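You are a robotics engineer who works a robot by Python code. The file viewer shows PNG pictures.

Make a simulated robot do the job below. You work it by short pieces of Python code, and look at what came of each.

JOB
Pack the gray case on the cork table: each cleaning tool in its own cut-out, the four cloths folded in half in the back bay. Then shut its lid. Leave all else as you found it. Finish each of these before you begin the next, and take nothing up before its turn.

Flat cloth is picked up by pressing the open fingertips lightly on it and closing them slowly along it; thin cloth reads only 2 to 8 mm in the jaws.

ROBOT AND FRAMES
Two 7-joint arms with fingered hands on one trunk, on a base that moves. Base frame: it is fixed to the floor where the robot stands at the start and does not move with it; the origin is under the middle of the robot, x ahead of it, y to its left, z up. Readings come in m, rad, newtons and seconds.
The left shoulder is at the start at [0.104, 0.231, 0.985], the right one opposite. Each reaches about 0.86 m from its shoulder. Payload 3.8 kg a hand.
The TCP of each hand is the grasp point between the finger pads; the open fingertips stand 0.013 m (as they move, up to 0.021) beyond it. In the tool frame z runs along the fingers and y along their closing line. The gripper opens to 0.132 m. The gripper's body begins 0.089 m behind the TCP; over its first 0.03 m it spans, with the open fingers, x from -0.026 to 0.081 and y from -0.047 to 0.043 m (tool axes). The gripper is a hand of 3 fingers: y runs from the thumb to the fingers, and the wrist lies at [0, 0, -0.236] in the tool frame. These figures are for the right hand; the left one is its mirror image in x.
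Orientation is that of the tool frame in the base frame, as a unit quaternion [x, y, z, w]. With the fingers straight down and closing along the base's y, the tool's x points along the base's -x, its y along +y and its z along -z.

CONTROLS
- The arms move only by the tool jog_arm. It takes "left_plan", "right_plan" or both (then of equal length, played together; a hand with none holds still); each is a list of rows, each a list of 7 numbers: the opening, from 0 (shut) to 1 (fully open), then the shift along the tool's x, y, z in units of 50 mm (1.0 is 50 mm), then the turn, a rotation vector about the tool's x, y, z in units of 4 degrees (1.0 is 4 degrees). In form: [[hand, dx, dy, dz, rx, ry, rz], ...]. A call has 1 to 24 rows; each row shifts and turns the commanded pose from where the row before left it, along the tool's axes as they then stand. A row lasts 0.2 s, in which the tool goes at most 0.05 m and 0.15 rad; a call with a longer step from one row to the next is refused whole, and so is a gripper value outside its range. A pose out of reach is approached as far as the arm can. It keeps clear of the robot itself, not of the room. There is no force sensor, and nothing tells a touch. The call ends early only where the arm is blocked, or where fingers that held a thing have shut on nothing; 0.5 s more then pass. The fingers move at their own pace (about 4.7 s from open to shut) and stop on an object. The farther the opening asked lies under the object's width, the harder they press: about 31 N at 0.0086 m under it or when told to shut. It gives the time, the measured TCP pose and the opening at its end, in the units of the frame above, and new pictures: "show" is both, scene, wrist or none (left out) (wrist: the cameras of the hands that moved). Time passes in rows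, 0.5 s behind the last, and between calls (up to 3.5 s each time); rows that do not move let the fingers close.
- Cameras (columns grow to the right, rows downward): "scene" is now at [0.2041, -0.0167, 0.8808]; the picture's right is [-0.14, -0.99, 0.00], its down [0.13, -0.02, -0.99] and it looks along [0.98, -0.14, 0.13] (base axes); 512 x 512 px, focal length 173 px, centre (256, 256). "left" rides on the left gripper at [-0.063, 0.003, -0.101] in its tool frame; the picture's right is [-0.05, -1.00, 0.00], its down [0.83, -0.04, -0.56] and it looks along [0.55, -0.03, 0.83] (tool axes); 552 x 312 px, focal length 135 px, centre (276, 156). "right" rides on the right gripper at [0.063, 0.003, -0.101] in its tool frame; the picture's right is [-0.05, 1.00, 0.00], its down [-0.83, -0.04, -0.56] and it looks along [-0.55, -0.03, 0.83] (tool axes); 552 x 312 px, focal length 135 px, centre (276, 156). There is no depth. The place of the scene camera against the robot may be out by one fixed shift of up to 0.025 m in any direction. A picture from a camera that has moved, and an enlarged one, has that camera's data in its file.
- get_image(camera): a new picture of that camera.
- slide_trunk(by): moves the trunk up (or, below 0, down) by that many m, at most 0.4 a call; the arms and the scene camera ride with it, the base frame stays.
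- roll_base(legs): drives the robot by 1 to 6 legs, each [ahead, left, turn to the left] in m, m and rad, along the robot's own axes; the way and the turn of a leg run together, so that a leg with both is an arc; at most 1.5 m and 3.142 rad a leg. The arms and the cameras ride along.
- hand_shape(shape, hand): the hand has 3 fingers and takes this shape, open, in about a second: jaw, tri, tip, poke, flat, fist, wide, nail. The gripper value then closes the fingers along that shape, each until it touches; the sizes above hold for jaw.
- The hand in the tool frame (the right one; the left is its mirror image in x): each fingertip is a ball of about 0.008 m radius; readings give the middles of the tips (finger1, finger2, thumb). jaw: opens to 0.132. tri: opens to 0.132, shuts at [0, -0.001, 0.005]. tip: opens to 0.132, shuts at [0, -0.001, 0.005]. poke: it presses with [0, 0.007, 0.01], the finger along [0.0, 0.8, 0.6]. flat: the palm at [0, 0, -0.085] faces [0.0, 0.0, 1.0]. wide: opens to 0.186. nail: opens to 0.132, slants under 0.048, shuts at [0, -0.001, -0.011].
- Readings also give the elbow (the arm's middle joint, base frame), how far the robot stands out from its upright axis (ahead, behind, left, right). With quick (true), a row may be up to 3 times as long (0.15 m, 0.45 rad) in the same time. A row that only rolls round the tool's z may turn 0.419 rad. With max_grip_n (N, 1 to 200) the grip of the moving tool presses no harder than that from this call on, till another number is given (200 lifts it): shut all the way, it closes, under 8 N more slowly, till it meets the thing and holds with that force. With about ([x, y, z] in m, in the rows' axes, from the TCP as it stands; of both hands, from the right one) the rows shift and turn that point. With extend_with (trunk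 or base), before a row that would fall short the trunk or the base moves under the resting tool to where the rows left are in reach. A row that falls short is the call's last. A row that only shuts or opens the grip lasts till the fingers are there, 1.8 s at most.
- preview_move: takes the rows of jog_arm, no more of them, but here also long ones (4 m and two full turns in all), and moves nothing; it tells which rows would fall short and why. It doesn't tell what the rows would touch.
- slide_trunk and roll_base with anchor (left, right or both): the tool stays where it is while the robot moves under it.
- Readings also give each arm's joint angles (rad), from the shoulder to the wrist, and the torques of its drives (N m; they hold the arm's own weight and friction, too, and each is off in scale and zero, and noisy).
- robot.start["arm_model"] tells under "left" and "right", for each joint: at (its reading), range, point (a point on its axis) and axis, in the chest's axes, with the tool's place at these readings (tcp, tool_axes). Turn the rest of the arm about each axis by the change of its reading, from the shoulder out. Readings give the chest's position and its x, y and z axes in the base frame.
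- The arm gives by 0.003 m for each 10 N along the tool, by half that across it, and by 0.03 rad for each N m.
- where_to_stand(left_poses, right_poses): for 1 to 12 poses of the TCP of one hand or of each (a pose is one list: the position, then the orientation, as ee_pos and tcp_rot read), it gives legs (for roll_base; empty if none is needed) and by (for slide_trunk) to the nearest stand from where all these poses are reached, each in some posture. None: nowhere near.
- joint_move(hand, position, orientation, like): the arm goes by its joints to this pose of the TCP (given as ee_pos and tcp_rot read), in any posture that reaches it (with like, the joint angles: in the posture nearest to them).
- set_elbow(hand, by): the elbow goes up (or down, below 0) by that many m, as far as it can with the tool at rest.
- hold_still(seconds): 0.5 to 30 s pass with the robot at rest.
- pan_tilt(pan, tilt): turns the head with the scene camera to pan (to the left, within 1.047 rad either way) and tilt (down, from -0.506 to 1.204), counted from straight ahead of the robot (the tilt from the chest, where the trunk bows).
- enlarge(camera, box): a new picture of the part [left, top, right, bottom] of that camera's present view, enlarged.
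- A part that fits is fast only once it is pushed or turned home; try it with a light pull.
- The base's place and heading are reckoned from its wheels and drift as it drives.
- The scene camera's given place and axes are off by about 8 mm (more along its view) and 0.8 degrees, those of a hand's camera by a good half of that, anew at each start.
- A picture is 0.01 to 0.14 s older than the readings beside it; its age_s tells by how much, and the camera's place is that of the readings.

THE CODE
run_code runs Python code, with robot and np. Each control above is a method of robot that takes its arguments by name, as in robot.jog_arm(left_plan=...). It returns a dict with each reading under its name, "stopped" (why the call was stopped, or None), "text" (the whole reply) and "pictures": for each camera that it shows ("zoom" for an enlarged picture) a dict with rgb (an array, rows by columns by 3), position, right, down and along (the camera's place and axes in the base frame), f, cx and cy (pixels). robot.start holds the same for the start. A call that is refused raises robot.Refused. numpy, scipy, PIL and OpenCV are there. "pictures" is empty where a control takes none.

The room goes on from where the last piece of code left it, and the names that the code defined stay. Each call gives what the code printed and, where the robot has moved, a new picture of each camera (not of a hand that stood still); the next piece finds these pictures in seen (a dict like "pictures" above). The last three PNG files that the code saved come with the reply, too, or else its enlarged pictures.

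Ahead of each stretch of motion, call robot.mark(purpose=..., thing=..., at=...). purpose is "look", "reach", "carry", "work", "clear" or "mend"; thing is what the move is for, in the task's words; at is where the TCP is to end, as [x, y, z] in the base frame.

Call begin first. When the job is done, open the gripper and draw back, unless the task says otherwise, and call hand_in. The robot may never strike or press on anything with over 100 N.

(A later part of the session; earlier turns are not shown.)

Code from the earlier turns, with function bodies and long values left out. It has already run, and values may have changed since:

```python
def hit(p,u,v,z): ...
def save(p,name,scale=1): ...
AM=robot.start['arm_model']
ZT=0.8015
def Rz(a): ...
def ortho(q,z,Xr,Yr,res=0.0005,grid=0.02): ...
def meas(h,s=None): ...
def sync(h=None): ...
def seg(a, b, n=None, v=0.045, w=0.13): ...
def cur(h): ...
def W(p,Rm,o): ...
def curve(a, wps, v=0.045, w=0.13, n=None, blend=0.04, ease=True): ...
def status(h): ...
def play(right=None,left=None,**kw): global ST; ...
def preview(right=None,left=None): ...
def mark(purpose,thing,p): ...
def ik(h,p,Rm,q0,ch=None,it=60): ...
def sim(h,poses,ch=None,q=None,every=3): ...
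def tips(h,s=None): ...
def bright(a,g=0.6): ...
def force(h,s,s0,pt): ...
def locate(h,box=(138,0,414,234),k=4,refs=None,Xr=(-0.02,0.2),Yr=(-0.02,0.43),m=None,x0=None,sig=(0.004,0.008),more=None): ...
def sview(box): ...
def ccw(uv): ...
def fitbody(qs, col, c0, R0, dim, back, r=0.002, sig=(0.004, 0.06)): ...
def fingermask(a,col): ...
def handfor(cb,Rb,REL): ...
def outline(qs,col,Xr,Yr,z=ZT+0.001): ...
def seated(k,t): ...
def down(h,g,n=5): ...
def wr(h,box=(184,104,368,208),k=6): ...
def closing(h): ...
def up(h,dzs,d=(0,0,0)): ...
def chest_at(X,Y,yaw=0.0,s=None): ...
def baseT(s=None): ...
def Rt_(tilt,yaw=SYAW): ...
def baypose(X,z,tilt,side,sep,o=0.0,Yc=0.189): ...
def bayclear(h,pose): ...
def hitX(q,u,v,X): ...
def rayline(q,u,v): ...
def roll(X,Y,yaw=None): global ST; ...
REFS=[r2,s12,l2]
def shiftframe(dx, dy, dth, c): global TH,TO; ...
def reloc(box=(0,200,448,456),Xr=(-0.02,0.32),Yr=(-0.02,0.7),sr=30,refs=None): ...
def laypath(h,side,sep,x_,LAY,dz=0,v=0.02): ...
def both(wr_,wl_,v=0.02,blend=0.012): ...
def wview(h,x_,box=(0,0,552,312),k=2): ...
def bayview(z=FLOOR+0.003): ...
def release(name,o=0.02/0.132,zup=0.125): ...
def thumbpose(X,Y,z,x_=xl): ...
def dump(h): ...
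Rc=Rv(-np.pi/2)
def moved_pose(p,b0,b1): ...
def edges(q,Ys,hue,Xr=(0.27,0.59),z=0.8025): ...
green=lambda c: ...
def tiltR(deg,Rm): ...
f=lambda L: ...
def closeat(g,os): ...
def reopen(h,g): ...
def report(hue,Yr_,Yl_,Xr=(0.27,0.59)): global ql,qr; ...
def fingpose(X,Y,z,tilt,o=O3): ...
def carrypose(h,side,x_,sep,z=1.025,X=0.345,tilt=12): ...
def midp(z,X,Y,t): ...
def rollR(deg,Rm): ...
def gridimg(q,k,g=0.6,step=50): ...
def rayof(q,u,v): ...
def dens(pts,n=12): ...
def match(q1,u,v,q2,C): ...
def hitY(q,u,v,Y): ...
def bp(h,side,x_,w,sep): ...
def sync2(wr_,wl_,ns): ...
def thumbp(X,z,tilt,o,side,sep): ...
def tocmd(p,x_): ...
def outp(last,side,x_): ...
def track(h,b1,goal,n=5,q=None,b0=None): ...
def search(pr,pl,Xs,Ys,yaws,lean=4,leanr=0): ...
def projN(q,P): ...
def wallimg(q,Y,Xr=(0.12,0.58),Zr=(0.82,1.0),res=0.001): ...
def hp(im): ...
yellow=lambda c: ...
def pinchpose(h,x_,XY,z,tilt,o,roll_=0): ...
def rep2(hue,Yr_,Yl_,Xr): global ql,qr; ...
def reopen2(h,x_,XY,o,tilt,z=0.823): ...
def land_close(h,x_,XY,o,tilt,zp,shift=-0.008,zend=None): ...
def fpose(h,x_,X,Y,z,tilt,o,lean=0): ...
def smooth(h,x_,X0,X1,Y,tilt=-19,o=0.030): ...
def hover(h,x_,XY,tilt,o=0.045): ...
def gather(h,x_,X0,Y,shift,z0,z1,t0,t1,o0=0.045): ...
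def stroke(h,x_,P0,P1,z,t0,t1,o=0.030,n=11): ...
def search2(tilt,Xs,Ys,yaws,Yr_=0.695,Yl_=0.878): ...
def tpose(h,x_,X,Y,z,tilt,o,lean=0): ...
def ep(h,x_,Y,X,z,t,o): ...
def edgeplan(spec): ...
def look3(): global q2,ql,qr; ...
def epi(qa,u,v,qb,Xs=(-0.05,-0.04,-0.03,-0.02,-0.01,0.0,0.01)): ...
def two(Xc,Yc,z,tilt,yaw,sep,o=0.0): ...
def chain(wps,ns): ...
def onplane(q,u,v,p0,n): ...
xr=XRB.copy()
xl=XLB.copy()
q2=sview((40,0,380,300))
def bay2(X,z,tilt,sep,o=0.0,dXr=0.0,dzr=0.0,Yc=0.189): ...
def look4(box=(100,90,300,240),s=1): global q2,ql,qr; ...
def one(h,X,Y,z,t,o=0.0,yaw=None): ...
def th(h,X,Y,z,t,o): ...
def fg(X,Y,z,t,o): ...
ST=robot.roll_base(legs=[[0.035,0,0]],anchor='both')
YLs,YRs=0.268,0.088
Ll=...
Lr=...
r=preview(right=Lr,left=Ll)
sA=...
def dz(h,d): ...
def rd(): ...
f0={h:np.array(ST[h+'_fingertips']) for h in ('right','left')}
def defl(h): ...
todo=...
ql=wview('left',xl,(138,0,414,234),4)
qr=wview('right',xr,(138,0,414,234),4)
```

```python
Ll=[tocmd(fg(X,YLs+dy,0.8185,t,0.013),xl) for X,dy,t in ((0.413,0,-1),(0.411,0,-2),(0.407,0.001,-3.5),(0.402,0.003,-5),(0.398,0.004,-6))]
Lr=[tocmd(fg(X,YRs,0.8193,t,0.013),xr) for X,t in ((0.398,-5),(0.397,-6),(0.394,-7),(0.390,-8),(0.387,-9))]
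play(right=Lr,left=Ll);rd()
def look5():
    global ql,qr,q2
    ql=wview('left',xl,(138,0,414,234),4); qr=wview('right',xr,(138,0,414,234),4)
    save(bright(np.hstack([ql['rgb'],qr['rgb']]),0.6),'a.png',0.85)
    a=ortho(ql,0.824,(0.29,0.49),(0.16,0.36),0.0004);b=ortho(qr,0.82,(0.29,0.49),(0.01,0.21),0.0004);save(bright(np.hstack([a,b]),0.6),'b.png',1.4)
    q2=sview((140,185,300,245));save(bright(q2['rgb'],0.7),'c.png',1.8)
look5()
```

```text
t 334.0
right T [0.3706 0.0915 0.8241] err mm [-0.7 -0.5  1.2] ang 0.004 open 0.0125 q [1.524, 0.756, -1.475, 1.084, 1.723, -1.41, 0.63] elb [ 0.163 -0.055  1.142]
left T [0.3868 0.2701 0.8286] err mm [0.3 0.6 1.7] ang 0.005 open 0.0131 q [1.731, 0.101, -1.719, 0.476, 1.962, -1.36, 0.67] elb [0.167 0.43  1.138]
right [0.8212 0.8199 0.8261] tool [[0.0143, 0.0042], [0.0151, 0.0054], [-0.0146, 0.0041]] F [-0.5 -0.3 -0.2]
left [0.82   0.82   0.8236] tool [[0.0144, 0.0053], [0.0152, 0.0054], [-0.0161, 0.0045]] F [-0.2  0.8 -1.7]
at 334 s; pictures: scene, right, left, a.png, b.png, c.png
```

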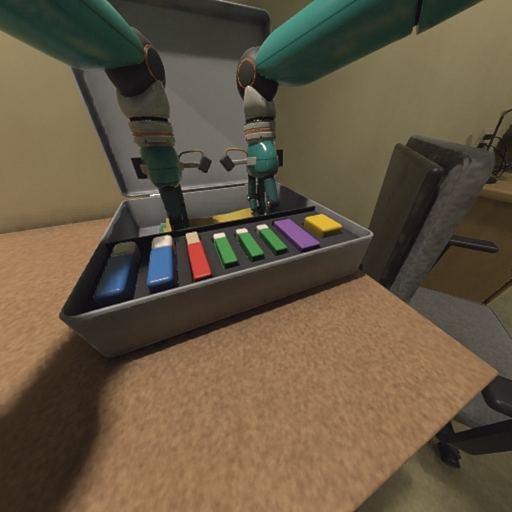

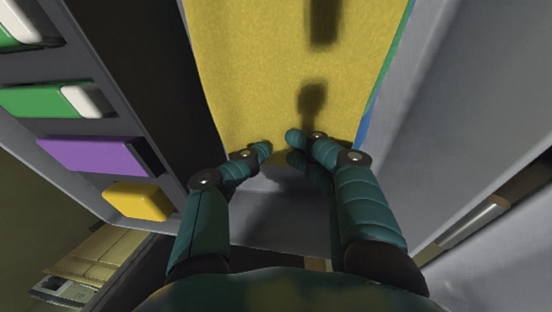

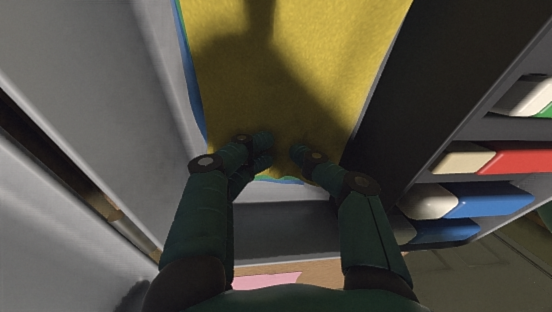

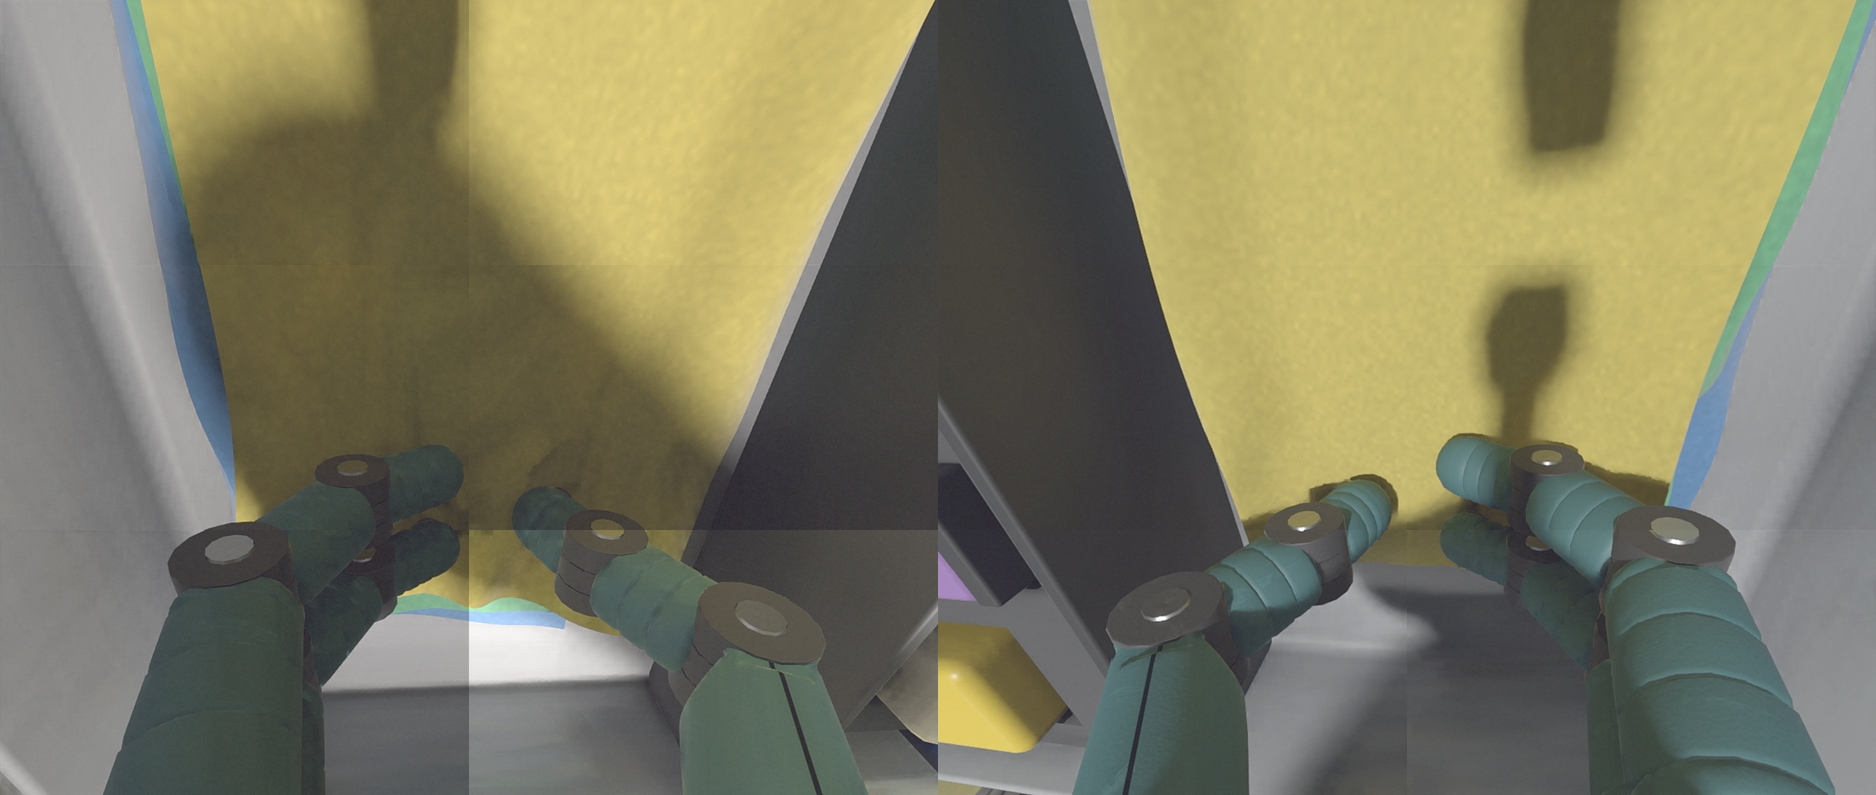

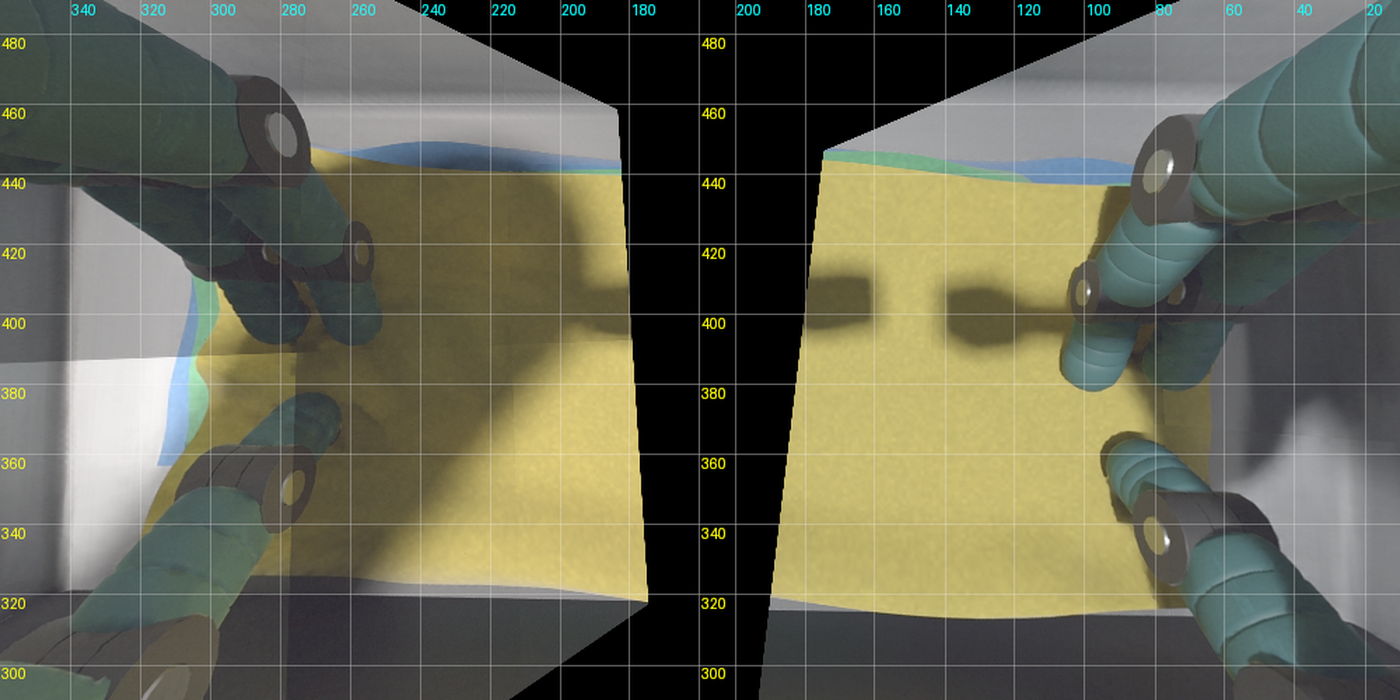

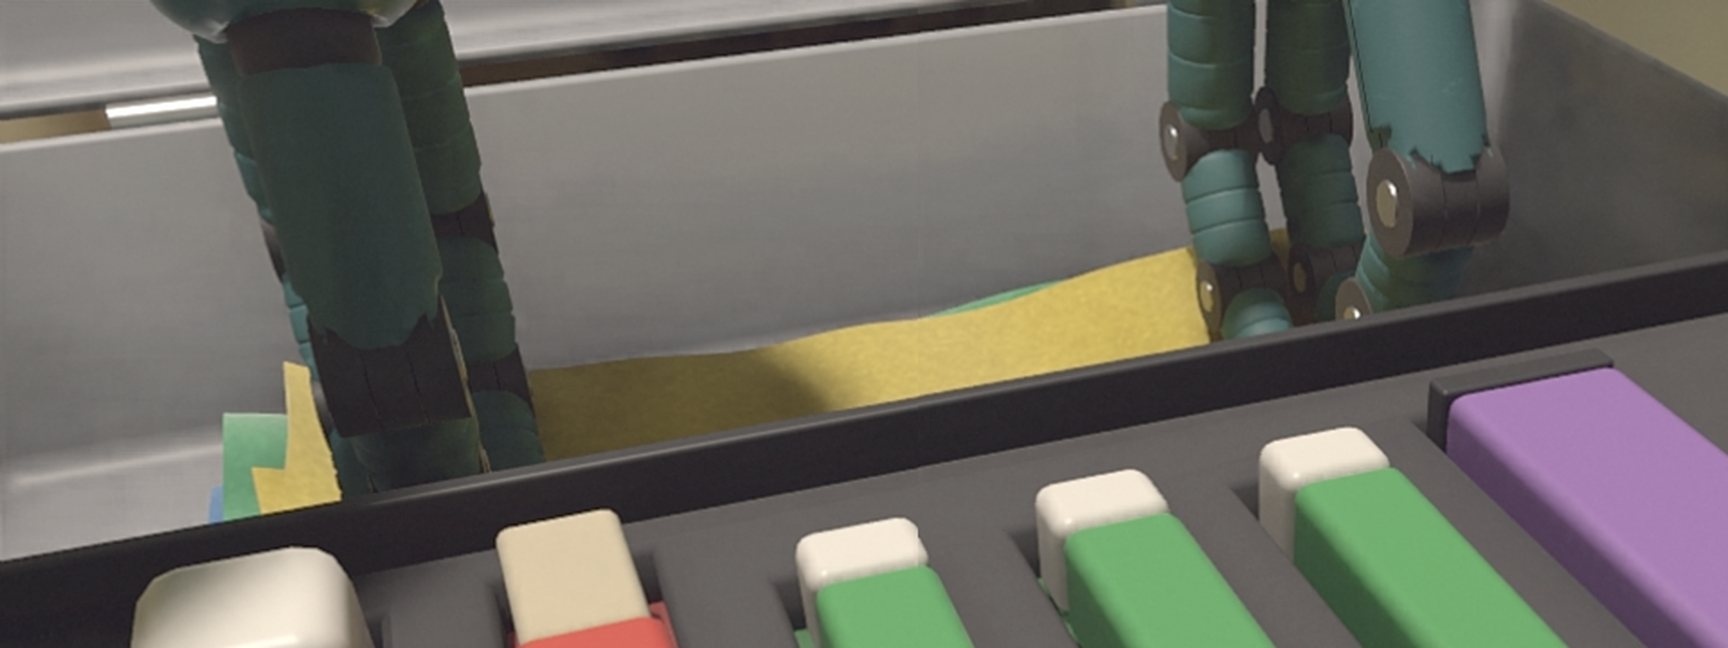

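```python
print('bot L',hit(q2,252/1.8,467/1.8,0.825).round(3),'green',hit(q2,224/1.8,414/1.8,0.827).round(3))
P=[fg(X,YLs+dy,z,t,0.013) for X,dy,t,z in ((0.395,0.005,-7,0.8183),(0.390,0.006,-8,0.8181),(0.384,0.008,-10,0.818),(0.379,0.009,-11.5,0.818),(0.375,0.010,-13,0.818),(0.374,0.010,-13,0.818),(0.374,0.010,-13,0.824),(0.375,0.010,-12,0.84),(0.378,0.010,-8,0.865),(0.38,0.010,0,0.90),(0.385,0.008,8,0.935),(0.387,0.008,10,0.95))]
Q=[fg(X,YRs,z,t,0.013) for X,t,z in ((0.385,-9.5,0.8193),(0.382,-10,0.8193),(0.379,-11,0.8193),(0.376,-12,0.8193),(0.374,-13,0.8193),(0.3735,-13,0.8193),(0.374,-13,0.825),(0.375,-12,0.84),(0.378,-8,0.865),(0.38,0,0.90),(0.385,8,0.935),(0.387,10,0.95))]
print([min(bayclear('left',p).values()) for p in P],[min(bayclear('right',p).values()) for p in Q])
Ll=[tocmd(p,xl) for p in P];Lr=[tocmd(p,xr) for p in Q]
r=preview(right=Lr,left=Ll)
if 'every row is in reach' in r['text']:
    play(right=Lr,left=Ll);look5()
```

```text
bot L [0.419 0.306 0.825] green [0.442 0.311 0.827]
[0.001, 0.001, 0.001, 0.001, 0.001, 0.001, 0.004, 0.012, 0.018, 0.037, 0.063, 0.076] [0.002, 0.002, 0.002, 0.002, 0.002, 0.002, 0.007, 0.014, 0.021, 0.038, 0.064, 0.077]
every row is in reach
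left fingertips at the last pose, as now bent (base frame): [[0.969, -0.158, 0.953], [0.966, -0.134, 0.953], [0.937, -0.149, 0.948]]
right fingertips at the last pose, as now bent (base frame): [[0.984, -0.315, 0.947], [0.986, -0.339, 0.947], [0.957, -0.33, 0.943]]
t 337.0
right T [0.3682 0.0923 0.949 ] err mm [-1.5  0.3  0.2] ang 0.003 open 0.0125 q [1.688, 1.066, -1.431, 1.635, 1.564, -1.328, 0.956] elb [ 0.127 -0.123  1.222]
left T [0.3733 0.274  0.9555] err mm [-1.   0.4  1.2] ang 0.005 open 0.0131 q [2.065, 0.476, -1.81, 1.288, 1.854, -1.138, 1.159] elb [0.174 0.514 1.277]
at 337 s; pictures: scene, right, left, a.png, b.png, c.png
```

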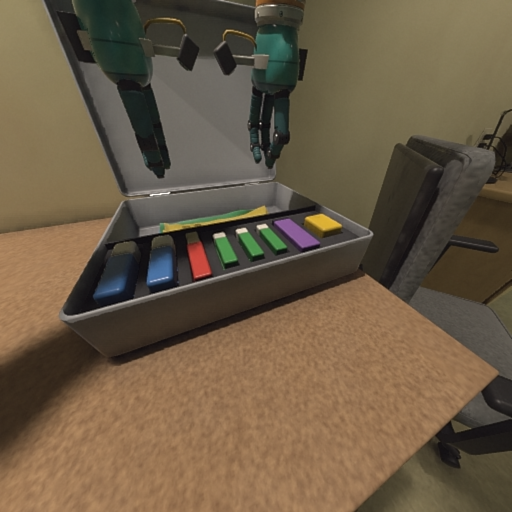

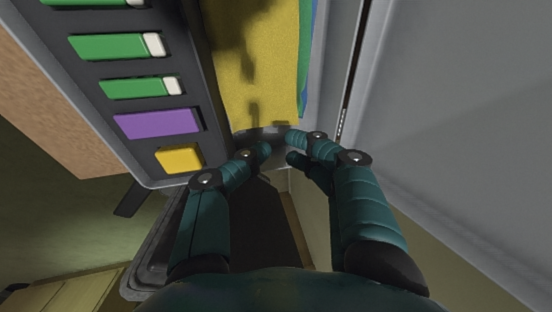

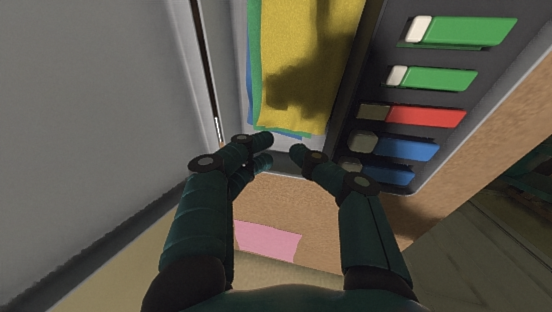

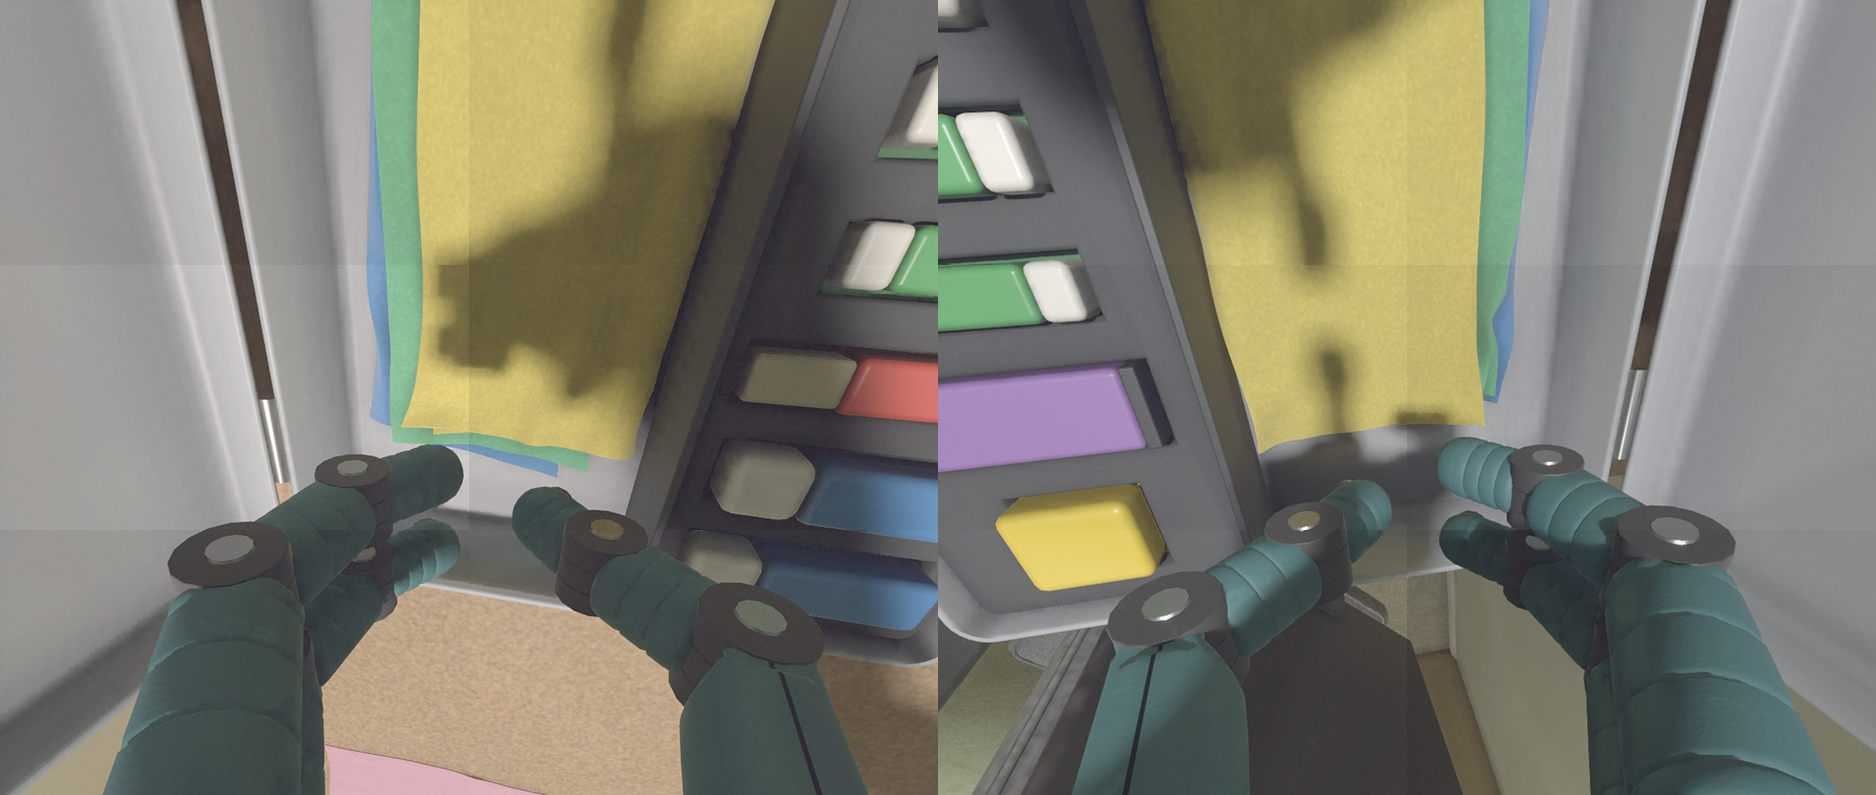

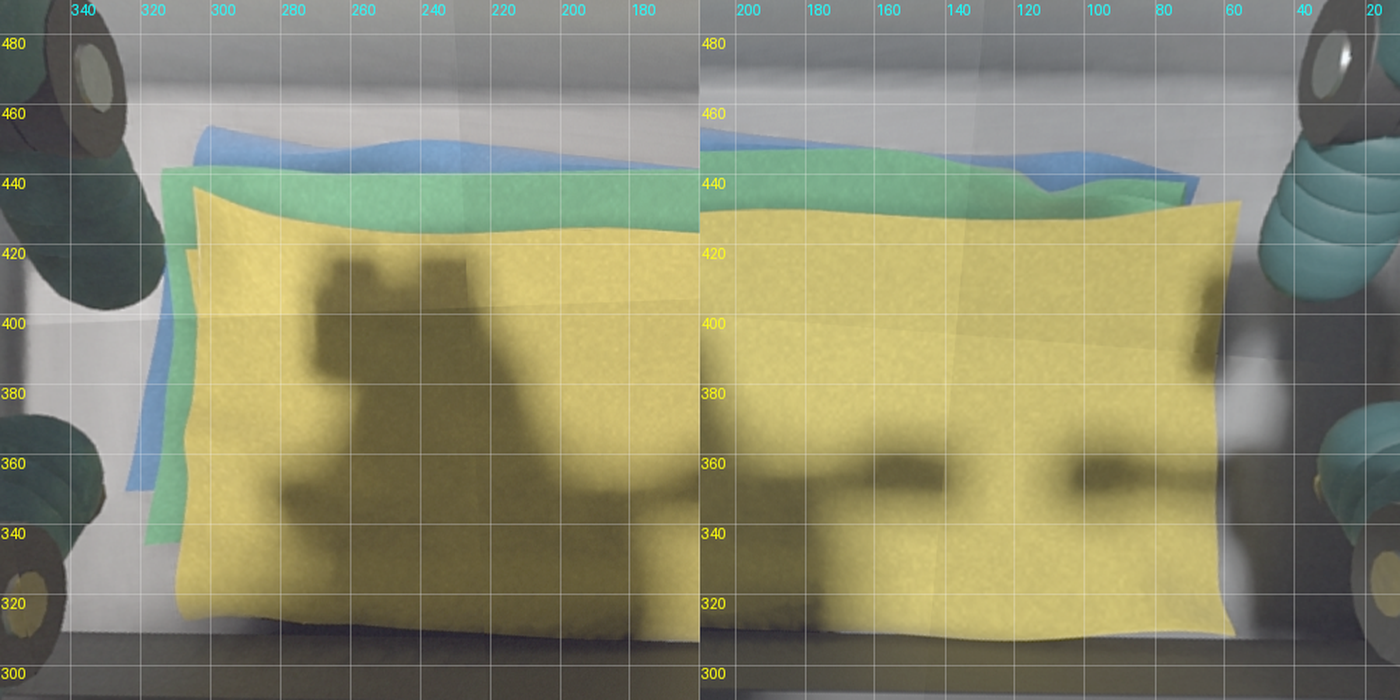

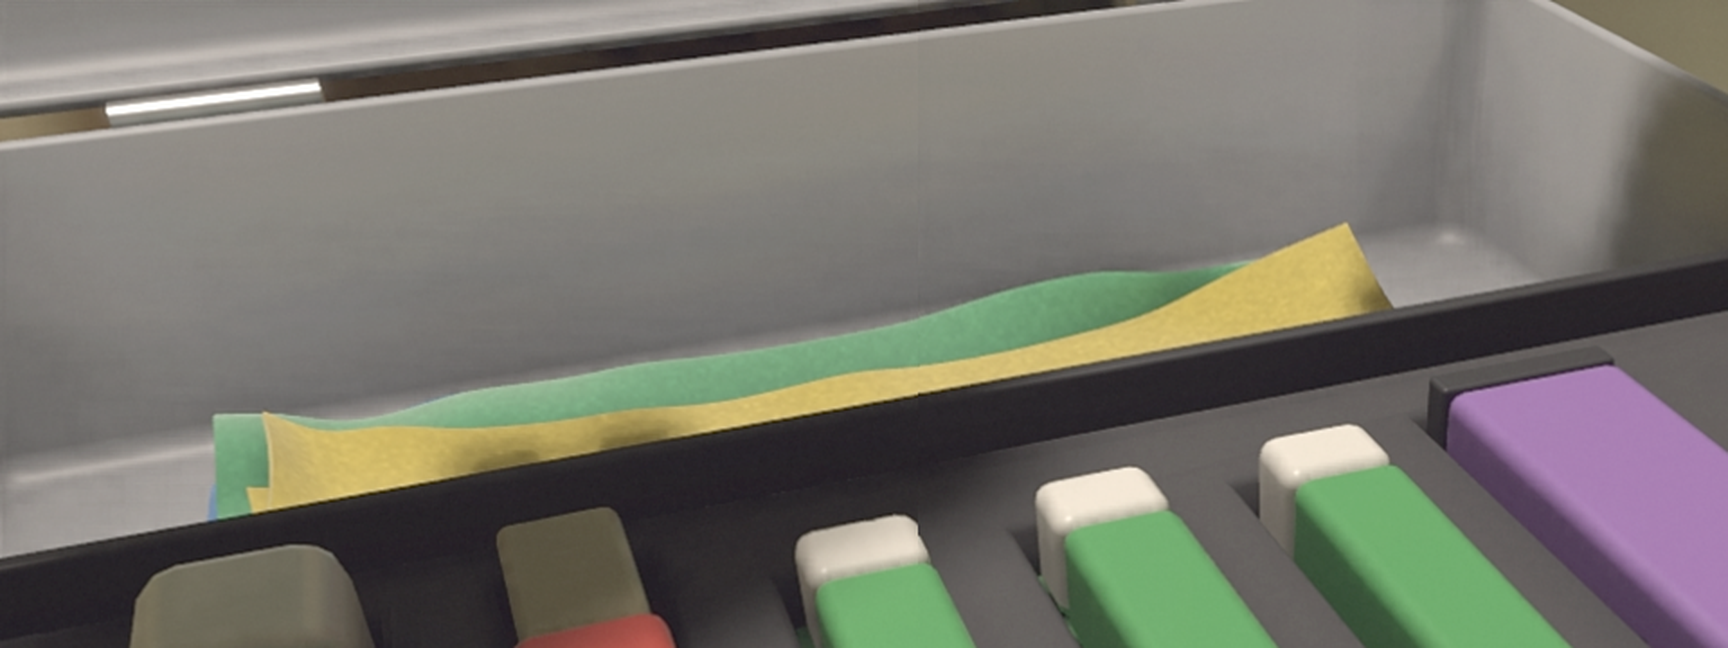

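```python
def edgeseq(Y,x_,h):
    S=[(-0.075,0.80,45,0.062),(-0.06,0.758,52,0.068),(0.002,0.764,44,0.049),(0.002,0.766,58,0.033),(-0.019,0.766,61,0.031),(-0.02,0.802,58,0.024),(-0.02,0.86,50,0),(-0.01,0.96,32,0),(0.0,1.1,25,0)]
    return [tpose(h,x_,X,Y,z,t,o) for X,z,t,o in S]
def evalstand(b,Yc,show=False):
    ch=chest_at(*b);out=[]
    for h,x_,Y in (('right',xr,Yc-0.098),('left',xl,Yc+0.098)):
        a=moved_pose(cur(h),baseT(),b);q=np.array(ST[h+'_joint angles']);mx=0;el=0;m6=9;m4=9;ms=[]
        for w in edgeseq(Y,x_,h):
            for p in seg(a,w,v=0.03,w=0.1):
                q,e,pts=ik(h,p[0],p[1],q,ch,it=12);mx=max(mx,e);el=max(el,pts[3][1]);m6=min(m6,-q[5]);m4=min(m4,q[3])
            a=w
            if show: print(h,w[0].round(3),q.round(2),pts[3].round(2))
        out.append((h,'e %.4f elbY %.2f minbend %.2f minq4 %.2f'%(mx,el,m6,m4)))
    print(b,Yc,out)
for Yc,b in ((0.60,(-0.50,0.42,0.0)),(0.60,(-0.50,0.42,0.2)),(0.60,(-0.54,0.42,0.2)),(0.60,(-0.52,0.46,0.1)),(0.54,(-0.50,0.44,0.0)),(0.54,(-0.54,0.44,0.0)),(0.54,(-0.54,0.44,0.15))): evalstand(b,Yc)
```

```text
(-0.5, 0.42, 0.0) 0.6 [('right', 'e 0.0000 elbY 0.25 minbend 1.25 minq4 1.43'), ('left', 'e 0.0000 elbY 0.94 minbend 0.90 minq4 1.45')]
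(-0.5, 0.42, 0.2) 0.6 [('right', 'e 0.0000 elbY 0.26 minbend 1.26 minq4 1.62'), ('left', 'e 0.0000 elbY 0.93 minbend 0.81 minq4 1.46')]
(-0.54, 0.42, 0.2) 0.6 [('right', 'e 0.0000 elbY 0.25 minbend 1.25 minq4 1.50'), ('left', 'e 0.0000 elbY 0.91 minbend 0.72 minq4 1.45')]
(-0.52, 0.46, 0.1) 0.6 [('right', 'e 0.0000 elbY 0.25 minbend 1.24 minq4 1.59'), ('left', 'e 0.0000 elbY 0.95 minbend 0.90 minq4 1.46')]
(-0.5, 0.44, 0.0) 0.54 [('right', 'e 0.0000 elbY 0.18 minbend 1.23 minq4 1.67'), ('left', 'e 0.0000 elbY 0.91 minbend 0.96 minq4 1.48')]
(-0.54, 0.44, 0.0) 0.54 [('right', 'e 0.0000 elbY 0.18 minbend 1.22 minq4 1.51'), ('left', 'e 0.0000 elbY 0.90 minbend 0.95 minq4 1.46')]
(-0.54, 0.44, 0.15) 0.54 [('right', 'e 0.0000 elbY 0.19 minbend 1.23 minq4 1.67'), ('left', 'e 0.0000 elbY 0.89 minbend 0.89 minq4 1.47')]
at 337 s; pictures: none, as the robot has not moved
```

```python
for Yc,b in ((0.60,(-0.56,0.34,0.2)),(0.60,(-0.58,0.36,0.3)),(0.58,(-0.56,0.32,0.2)),(0.58,(-0.58,0.34,0.25)),(0.56,(-0.56,0.32,0.15)),(0.56,(-0.58,0.34,0.2)),(0.56,(-0.58,0.30,0.2))): evalstand(b,Yc)
C0=np.array([0.4245,0.813])
def dragposes(Yc,t0=-6,t1=-27,n=16,z=0.8075,Xe=0.0,s0=0.085):
    C1=np.array([Xe+0.125,Yc]);d=C1-C0;u=d/np.linalg.norm(d);yaw=np.arctan2(-u[1],-u[0]);P0=C0+u*s0;L=[]
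    for i in range(n+1):
        s=i/n;s=0.6*s+0.4*s*s*(3-2*s);P=P0+d*s;Rm=Rz(yaw)@tiltR(t0+(t1-t0)*s,Rc);o=0.025
        L.append(W(np.array([P[0],P[1],z])-Rm@np.array([0,0.008+o/2,0.005]),Rm,o/0.132))
    print('yaw',np.degrees(yaw).round(1),'P0',P0.round(3),'P1',(P0+d).round(3));return L
for Yc in (0.58,):
    L=dragposes(Yc);top=W(L[0][0]+[0,0,0.04],L[0][1],L[0][2])
    A=curve(cur('left'),[W([0.36,0.42,0.95],tiltR(5,Rz(0.2)@Rc),0.19),top,L[0]],v=0.045,blend=0.05)
    q_=sim('left',A);sim('left',L,q=q_,every=2)
```

```text
(-0.56, 0.34, 0.2) 0.6 [('right', 'e 0.0000 elbY 0.24 minbend 1.22 minq4 1.09'), ('left', 'e 0.0000 elbY 0.86 minbend 0.50 minq4 1.42')]
(-0.58, 0.36, 0.3) 0.6 [('right', 'e 0.0000 elbY 0.25 minbend 1.24 minq4 1.24'), ('left', 'e 0.0000 elbY 0.85 minbend 0.45 minq4 1.21')]
(-0.56, 0.32, 0.2) 0.58 [('right', 'e 0.0000 elbY 0.22 minbend 1.22 minq4 1.09'), ('left', 'e 0.0000 elbY 0.84 minbend 0.50 minq4 1.42')]
(-0.58, 0.34, 0.25) 0.58 [('right', 'e 0.0000 elbY 0.23 minbend 1.22 minq4 1.16'), ('left', 'e 0.0000 elbY 0.84 minbend 0.48 minq4 1.28')]
(-0.56, 0.32, 0.15) 0.56 [('right', 'e 0.0000 elbY 0.20 minbend 1.21 minq4 1.11'), ('left', 'e 0.0000 elbY 0.84 minbend 0.58 minq4 1.42')]
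(-0.58, 0.34, 0.2) 0.56 [('right', 'e 0.0000 elbY 0.20 minbend 1.20 minq4 1.18'), ('left', 'e 0.0000 elbY 0.84 minbend 0.55 minq4 1.37')]
(-0.58, 0.3, 0.2) 0.56 [('right', 'e 0.0000 elbY 0.21 minbend 1.16 minq4 0.98'), ('left', 'e 0.0000 elbY 0.81 minbend 0.46 minq4 1.32')]
yaw 37.9 P0 [0.357 0.761] P1 [0.058 0.528]
0 [0.372 0.295 0.954] e 0.0000 [ 2.04  0.53 -1.8   1.33  1.84 -1.15  1.17] elb [0.18 0.53 1.28] wr [0.33 0.29 1.19]
3 [0.36  0.425 0.948] e 0.0000 [ 1.96  0.87 -1.77  1.54  1.83 -1.19  1.2 ] elb [0.16 0.64 1.27] wr [0.34 0.43 1.18]
6 [0.353 0.551 0.912] e 0.0000 [ 1.8   1.11 -1.76  1.54  1.82 -1.19  1.11] elb [0.12 0.72 1.25] wr [0.35 0.55 1.15]
9 [0.346 0.676 0.876] e 0.0000 [ 1.63  1.25 -1.71  1.35  1.89 -1.21  0.92] elb [0.09 0.76 1.22] wr [0.36 0.69 1.11]
12 [0.342 0.749 0.815] e 0.0000 [ 1.43  1.2  -1.64  1.08  1.94 -1.2   0.75] elb [0.09 0.77 1.17] wr [0.36 0.76 1.05]
0 [0.342 0.749 0.815] e 0.0000 [ 1.42  1.2  -1.62  1.08  1.93 -1.21  0.75] elb [0.09 0.77 1.17] wr [0.36 0.76 1.05]
2 [0.314 0.727 0.815] e 0.0000 [ 1.41  1.27 -1.6   1.25  1.9  -1.2   0.85] elb [0.07 0.78 1.18] wr [0.34 0.75 1.05]
4 [0.279 0.699 0.816] e 0.0000 [ 1.39  1.34 -1.58  1.44  1.88 -1.19  0.97] elb [0.05 0.8  1.18] wr [0.31 0.73 1.05]
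6 [0.237 0.667 0.817] e 0.0000 [ 1.36  1.4  -1.57  1.64  1.86 -1.17  1.08] elb [0.04 0.81 1.19] wr [0.28 0.7  1.05]
8 [0.193 0.633 0.818] e 0.0000 [ 1.34  1.44 -1.56  1.82  1.85 -1.14  1.2 ] elb [0.03 0.81 1.19] wr [0.25 0.67 1.04]
10 [0.149 0.599 0.819] e 0.0000 [ 1.31  1.47 -1.55  1.98  1.83 -1.11  1.32] elb [0.02 0.82 1.19] wr [0.21 0.65 1.04]
12 [0.108 0.567 0.82 ] e 0.0000 [ 1.28  1.48 -1.55  2.12  1.8  -1.07  1.43] elb [0.01 0.82 1.19] wr [0.18 0.62 1.04]
14 [0.073 0.539 0.821] e 0.0000 [ 1.25  1.47 -1.54  2.23  1.76 -1.04  1.54] elb [0.01 0.82 1.18] wr [0.15 0.6  1.03]
16 [0.045 0.518 0.821] e 0.0000 [ 1.23  1.45 -1.54  2.3   1.73 -1.01  1.62] elb [0.02 0.82 1.18] wr [0.13 0.58 1.03]
at 337 s; pictures: none, as the robot has not moved
```

```python
print(np.round(AM['left']['range'],2))
L=dragposes(0.58,t0=-14,t1=-29,n=16,s0=0.108)
top=W(L[0][0]+[0,0,0.035],L[0][1],L[0][2])
A=curve(cur('left'),[tocmd(W([0.355,0.43,0.95],tiltR(3,Rz(0.2)@Rc),0.19),xl),tocmd(W([0.335,0.69,0.885],L[0][1],0.19),xl),tocmd(top,xl)],v=0.045,blend=0.06)
q_=sim('left',A,every=4);sim('left',[tocmd(p,xl) for p in L],q=q_,every=4)
r=preview(left=A+[tocmd(p,xl) for p in L[::2]])
if 'every row is in reach' in r['text']:
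    mark('reach','pink cloth',top[0])
    play(left=A);sA=ST
    x_,v_=locate('left',box=(0,0,552,234),k=3,refs=REFS,Xr=(0.05,0.3),Yr=(0.45,0.7),x0=xl)
    ql=wview('left',xl)
    save(bright(ql['rgb'],0.8),'a.png');save(ortho(ql,ZT+0.002,(0.2,0.6),(0.6,0.98),0.0005),'b.png')
```

```text
[[-1.15  2.97]
 [-0.4   2.57]
 [-2.57  2.57]
 [ 0.03  2.51]
 [-2.86  2.86]
 [-2.01  2.01]
 [-3.    3.  ]]
yaw 37.9 P0 [0.339 0.747] P1 [0.04  0.514]
0 [0.372 0.295 0.954] e 0.0000 [ 2.05  0.53 -1.8   1.33  1.84 -1.15  1.17] elb [0.18 0.53 1.28] wr [0.33 0.29 1.19]
4 [0.354 0.468 0.942] e 0.0000 [ 1.91  0.96 -1.76  1.53  1.86 -1.22  1.16] elb [0.15 0.67 1.27] wr [0.35 0.47 1.18]
8 [0.341 0.636 0.9  ] e 0.0000 [ 1.67  1.2  -1.69  1.32  1.99 -1.32  0.94] elb [0.1  0.75 1.22] wr [0.37 0.66 1.13]
11 [0.327 0.733 0.854] e 0.0000 [ 1.49  1.23 -1.63  1.07  2.03 -1.36  0.73] elb [0.09 0.77 1.19] wr [0.37 0.77 1.08]
0 [0.327 0.733 0.819] e 0.0000 [ 1.42  1.18 -1.61  1.02  2.02 -1.32  0.7 ] elb [0.09 0.76 1.16] wr [0.37 0.77 1.05]
4 [0.264 0.683 0.82 ] e 0.0000 [ 1.38  1.33 -1.56  1.43  1.96 -1.25  0.94] elb [0.06 0.79 1.18] wr [0.32 0.73 1.05]
8 [0.178 0.617 0.822] e 0.0000 [ 1.32  1.44 -1.54  1.83  1.91 -1.16  1.2 ] elb [0.03 0.81 1.19] wr [0.24 0.67 1.04]
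12 [0.093 0.55  0.823] e 0.0000 [ 1.27  1.47 -1.54  2.15  1.82 -1.06  1.46] elb [0.02 0.82 1.19] wr [0.17 0.61 1.04]
16 [0.03  0.501 0.824] e 0.0000 [ 1.21  1.43 -1.53  2.35  1.7  -1.    1.69] elb [0.02 0.82 1.17] wr [0.12 0.57 1.03]
every row is in reach
left fingertips at the last pose, as now bent (base frame): [[0.598, 0.033, 0.812], [0.58, 0.05, 0.812], [0.57, 0.022, 0.828]]
t 339.7
left T [0.3263 0.7328 0.8545] err mm [-0.7  0.3  0.3] ang 0.006 open 0.025 q [1.611, 1.213, -1.876, 1.07, 2.19, -1.283, 0.674] elb [0.094 0.76  1.205]
locate left n 84 inl 84 med px 0.28 true-told mm [-3.6  1.6 -0.3] mrad [-4.4  5.4 -2.7]
at 340 s; pictures: scene, left, a.png, b.png
```

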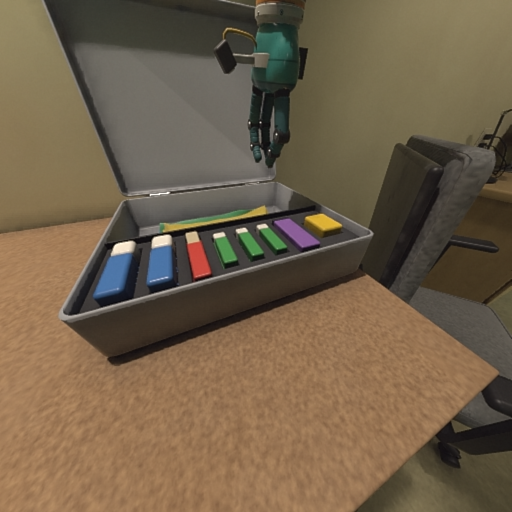

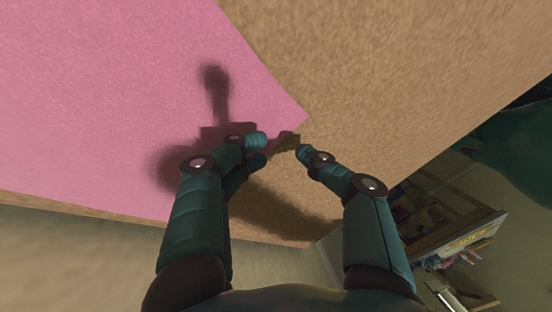

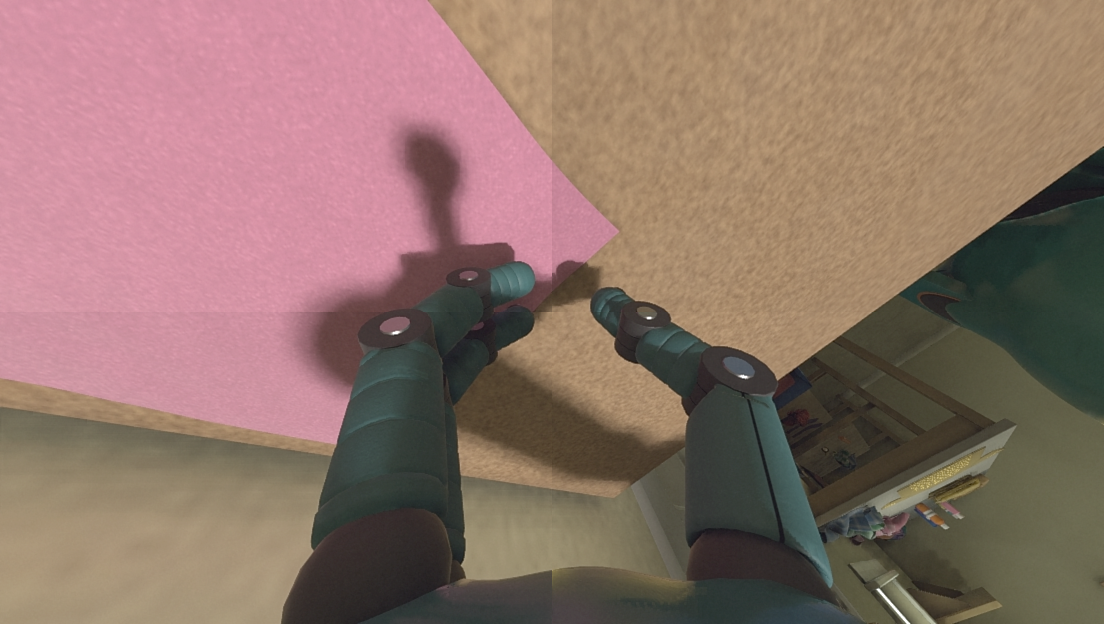

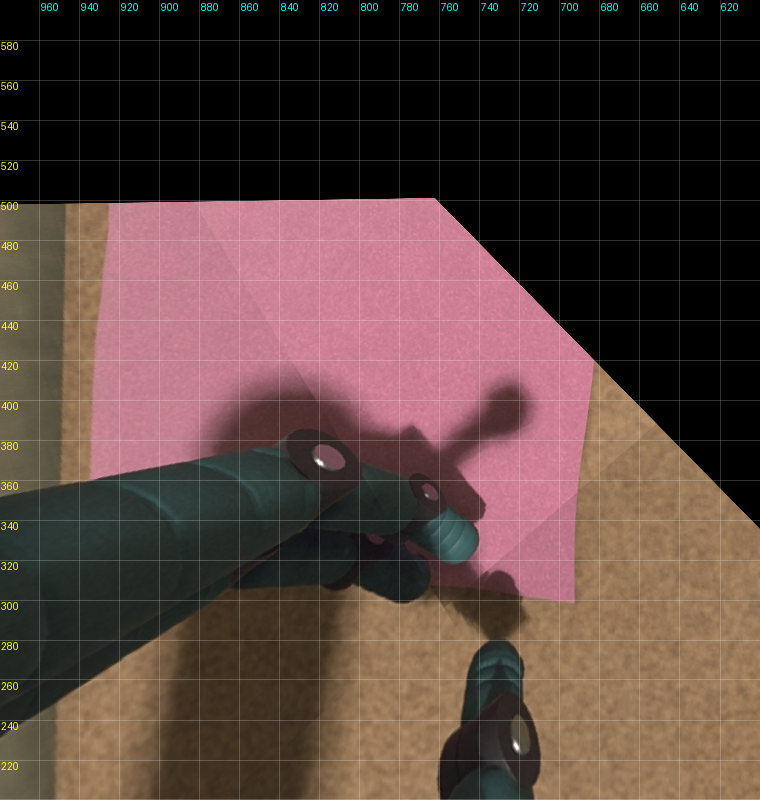

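```python
xd=x_.copy()
L=dragposes(0.58,t0=-14,t1=-29,n=22,s0=0.106,z=0.807)
Lc=[tocmd(p,xd) for p in L]
dn=[W(Lc[0][0]+[0,0,d],Lc[0][1],Lc[0][2]) for d in (0.02,0.008,0.002,0)]
mark('carry','pink cloth',L[-1][0])
play(left=dn+Lc[1:7])
print(tips('left')+xd[:3],force('left',ST,sA,meas('left')[0]).round(1))
ql=wview('left',xd)
save(bright(ql['rgb'],0.8),'a.png');save(ortho(ql,ZT+0.002,(0.1,0.5),(0.55,0.98),0.0005),'b.png')
```

```text
yaw 37.9 P0 [0.341 0.748] P1 [0.041 0.515]
t 342.2
left T [0.2611 0.6806 0.8216] err mm [1.8 0.5 3.4] ang 0.014 open 0.024 q [1.621, 1.304, -1.951, 1.44, 2.145, -1.11, 0.867] elb [0.072 0.779 1.216]
[[0.2759 0.6826 0.8124]
 [0.2649 0.7028 0.8113]
 [0.2403 0.6681 0.823 ]] [ -3.6  -2.7 -13.1]
at 342 s; pictures: scene, left, a.png, b.png
```

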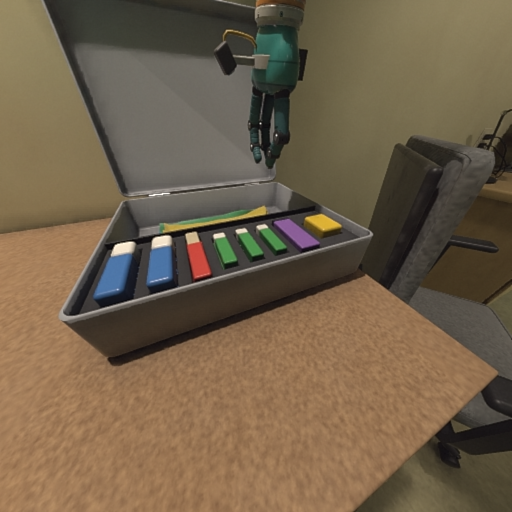

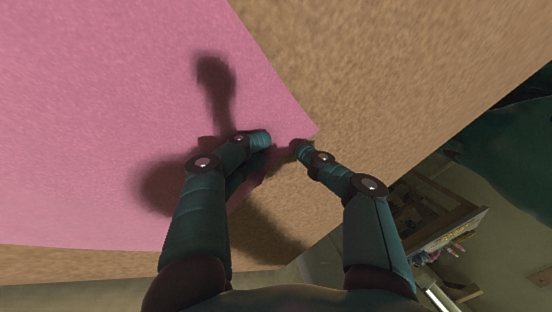

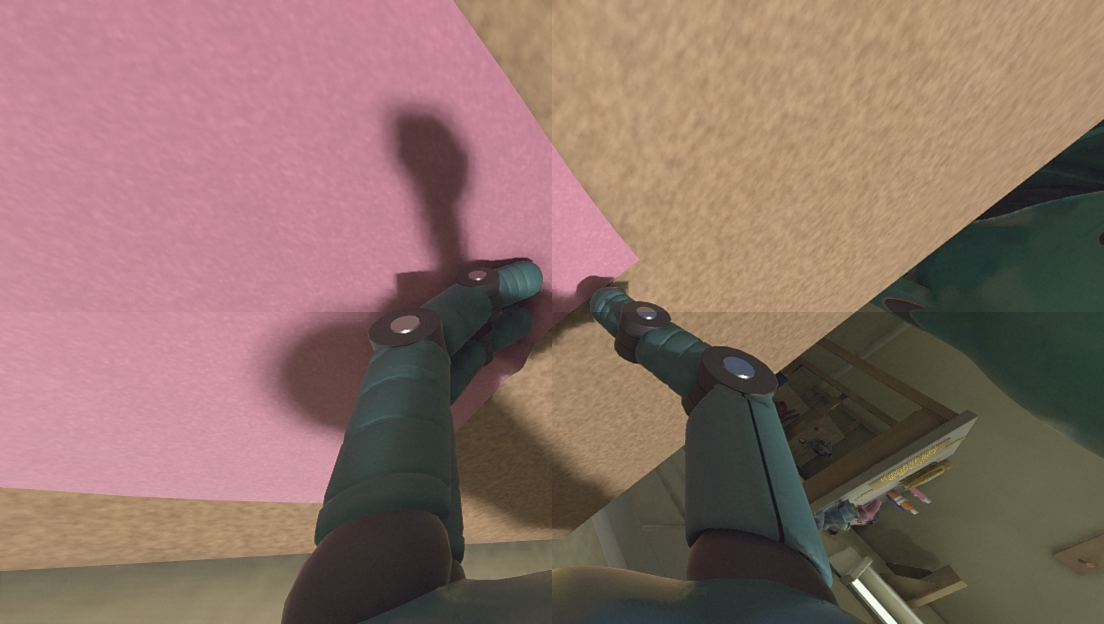

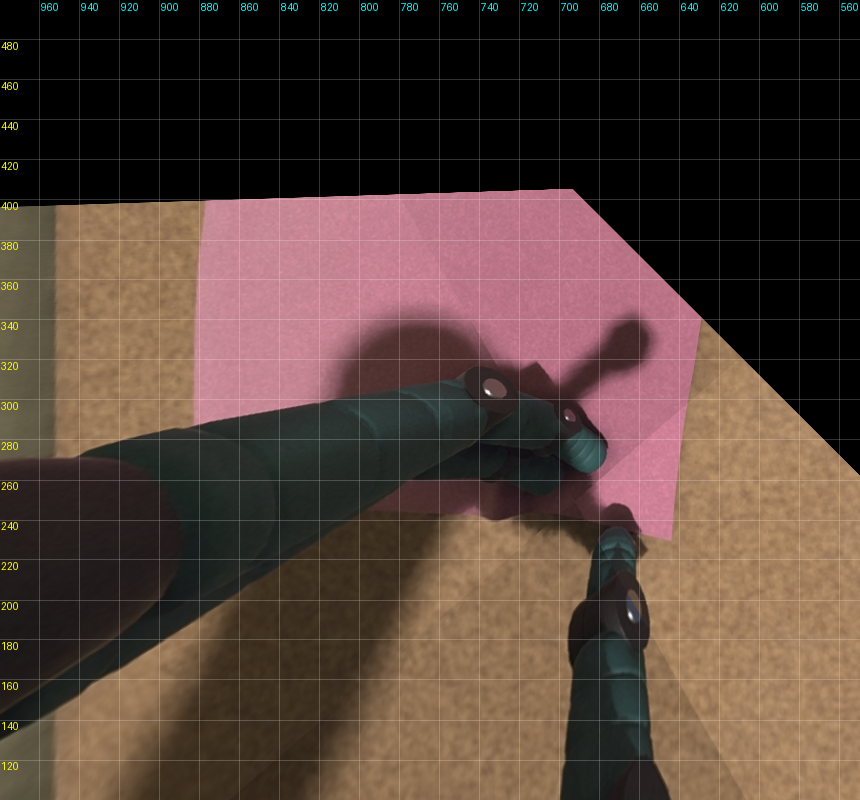

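```python
Lc2=[W(p[0]+[0,0,0.002],p[1],p[2]) for p in Lc]
play(left=Lc2[7:17])
print(tips('left')+xd[:3],force('left',ST,sA,meas('left')[0]).round(1))
ql=wview('left',xd)
save(bright(ql['rgb'],0.8),'a.png');save(ortho(ql,ZT+0.002,(-0.02,0.35),(0.45,0.9),0.0005),'b.png')
q2=sview((0,180,140,360));save(ortho(q2,ZT+0.002,(-0.02,0.4),(0.35,0.9),0.0006),'c.png')
```

```text
t 344.8
left T [0.1021 0.5586 0.8237] err mm [-0.8  0.2  1.1] ang 0.009 open 0.025 q [1.684, 1.424, -2.047, 2.112, 1.958, -0.885, 1.34] elb [0.042 0.798 1.235]
[[0.1182 0.5604 0.8109]
 [0.1032 0.5792 0.8114]
 [0.0816 0.5465 0.8283]] [ -5.   -7.8 -16.5]
at 345 s; pictures: scene, left, a.png, b.png, c.png
```

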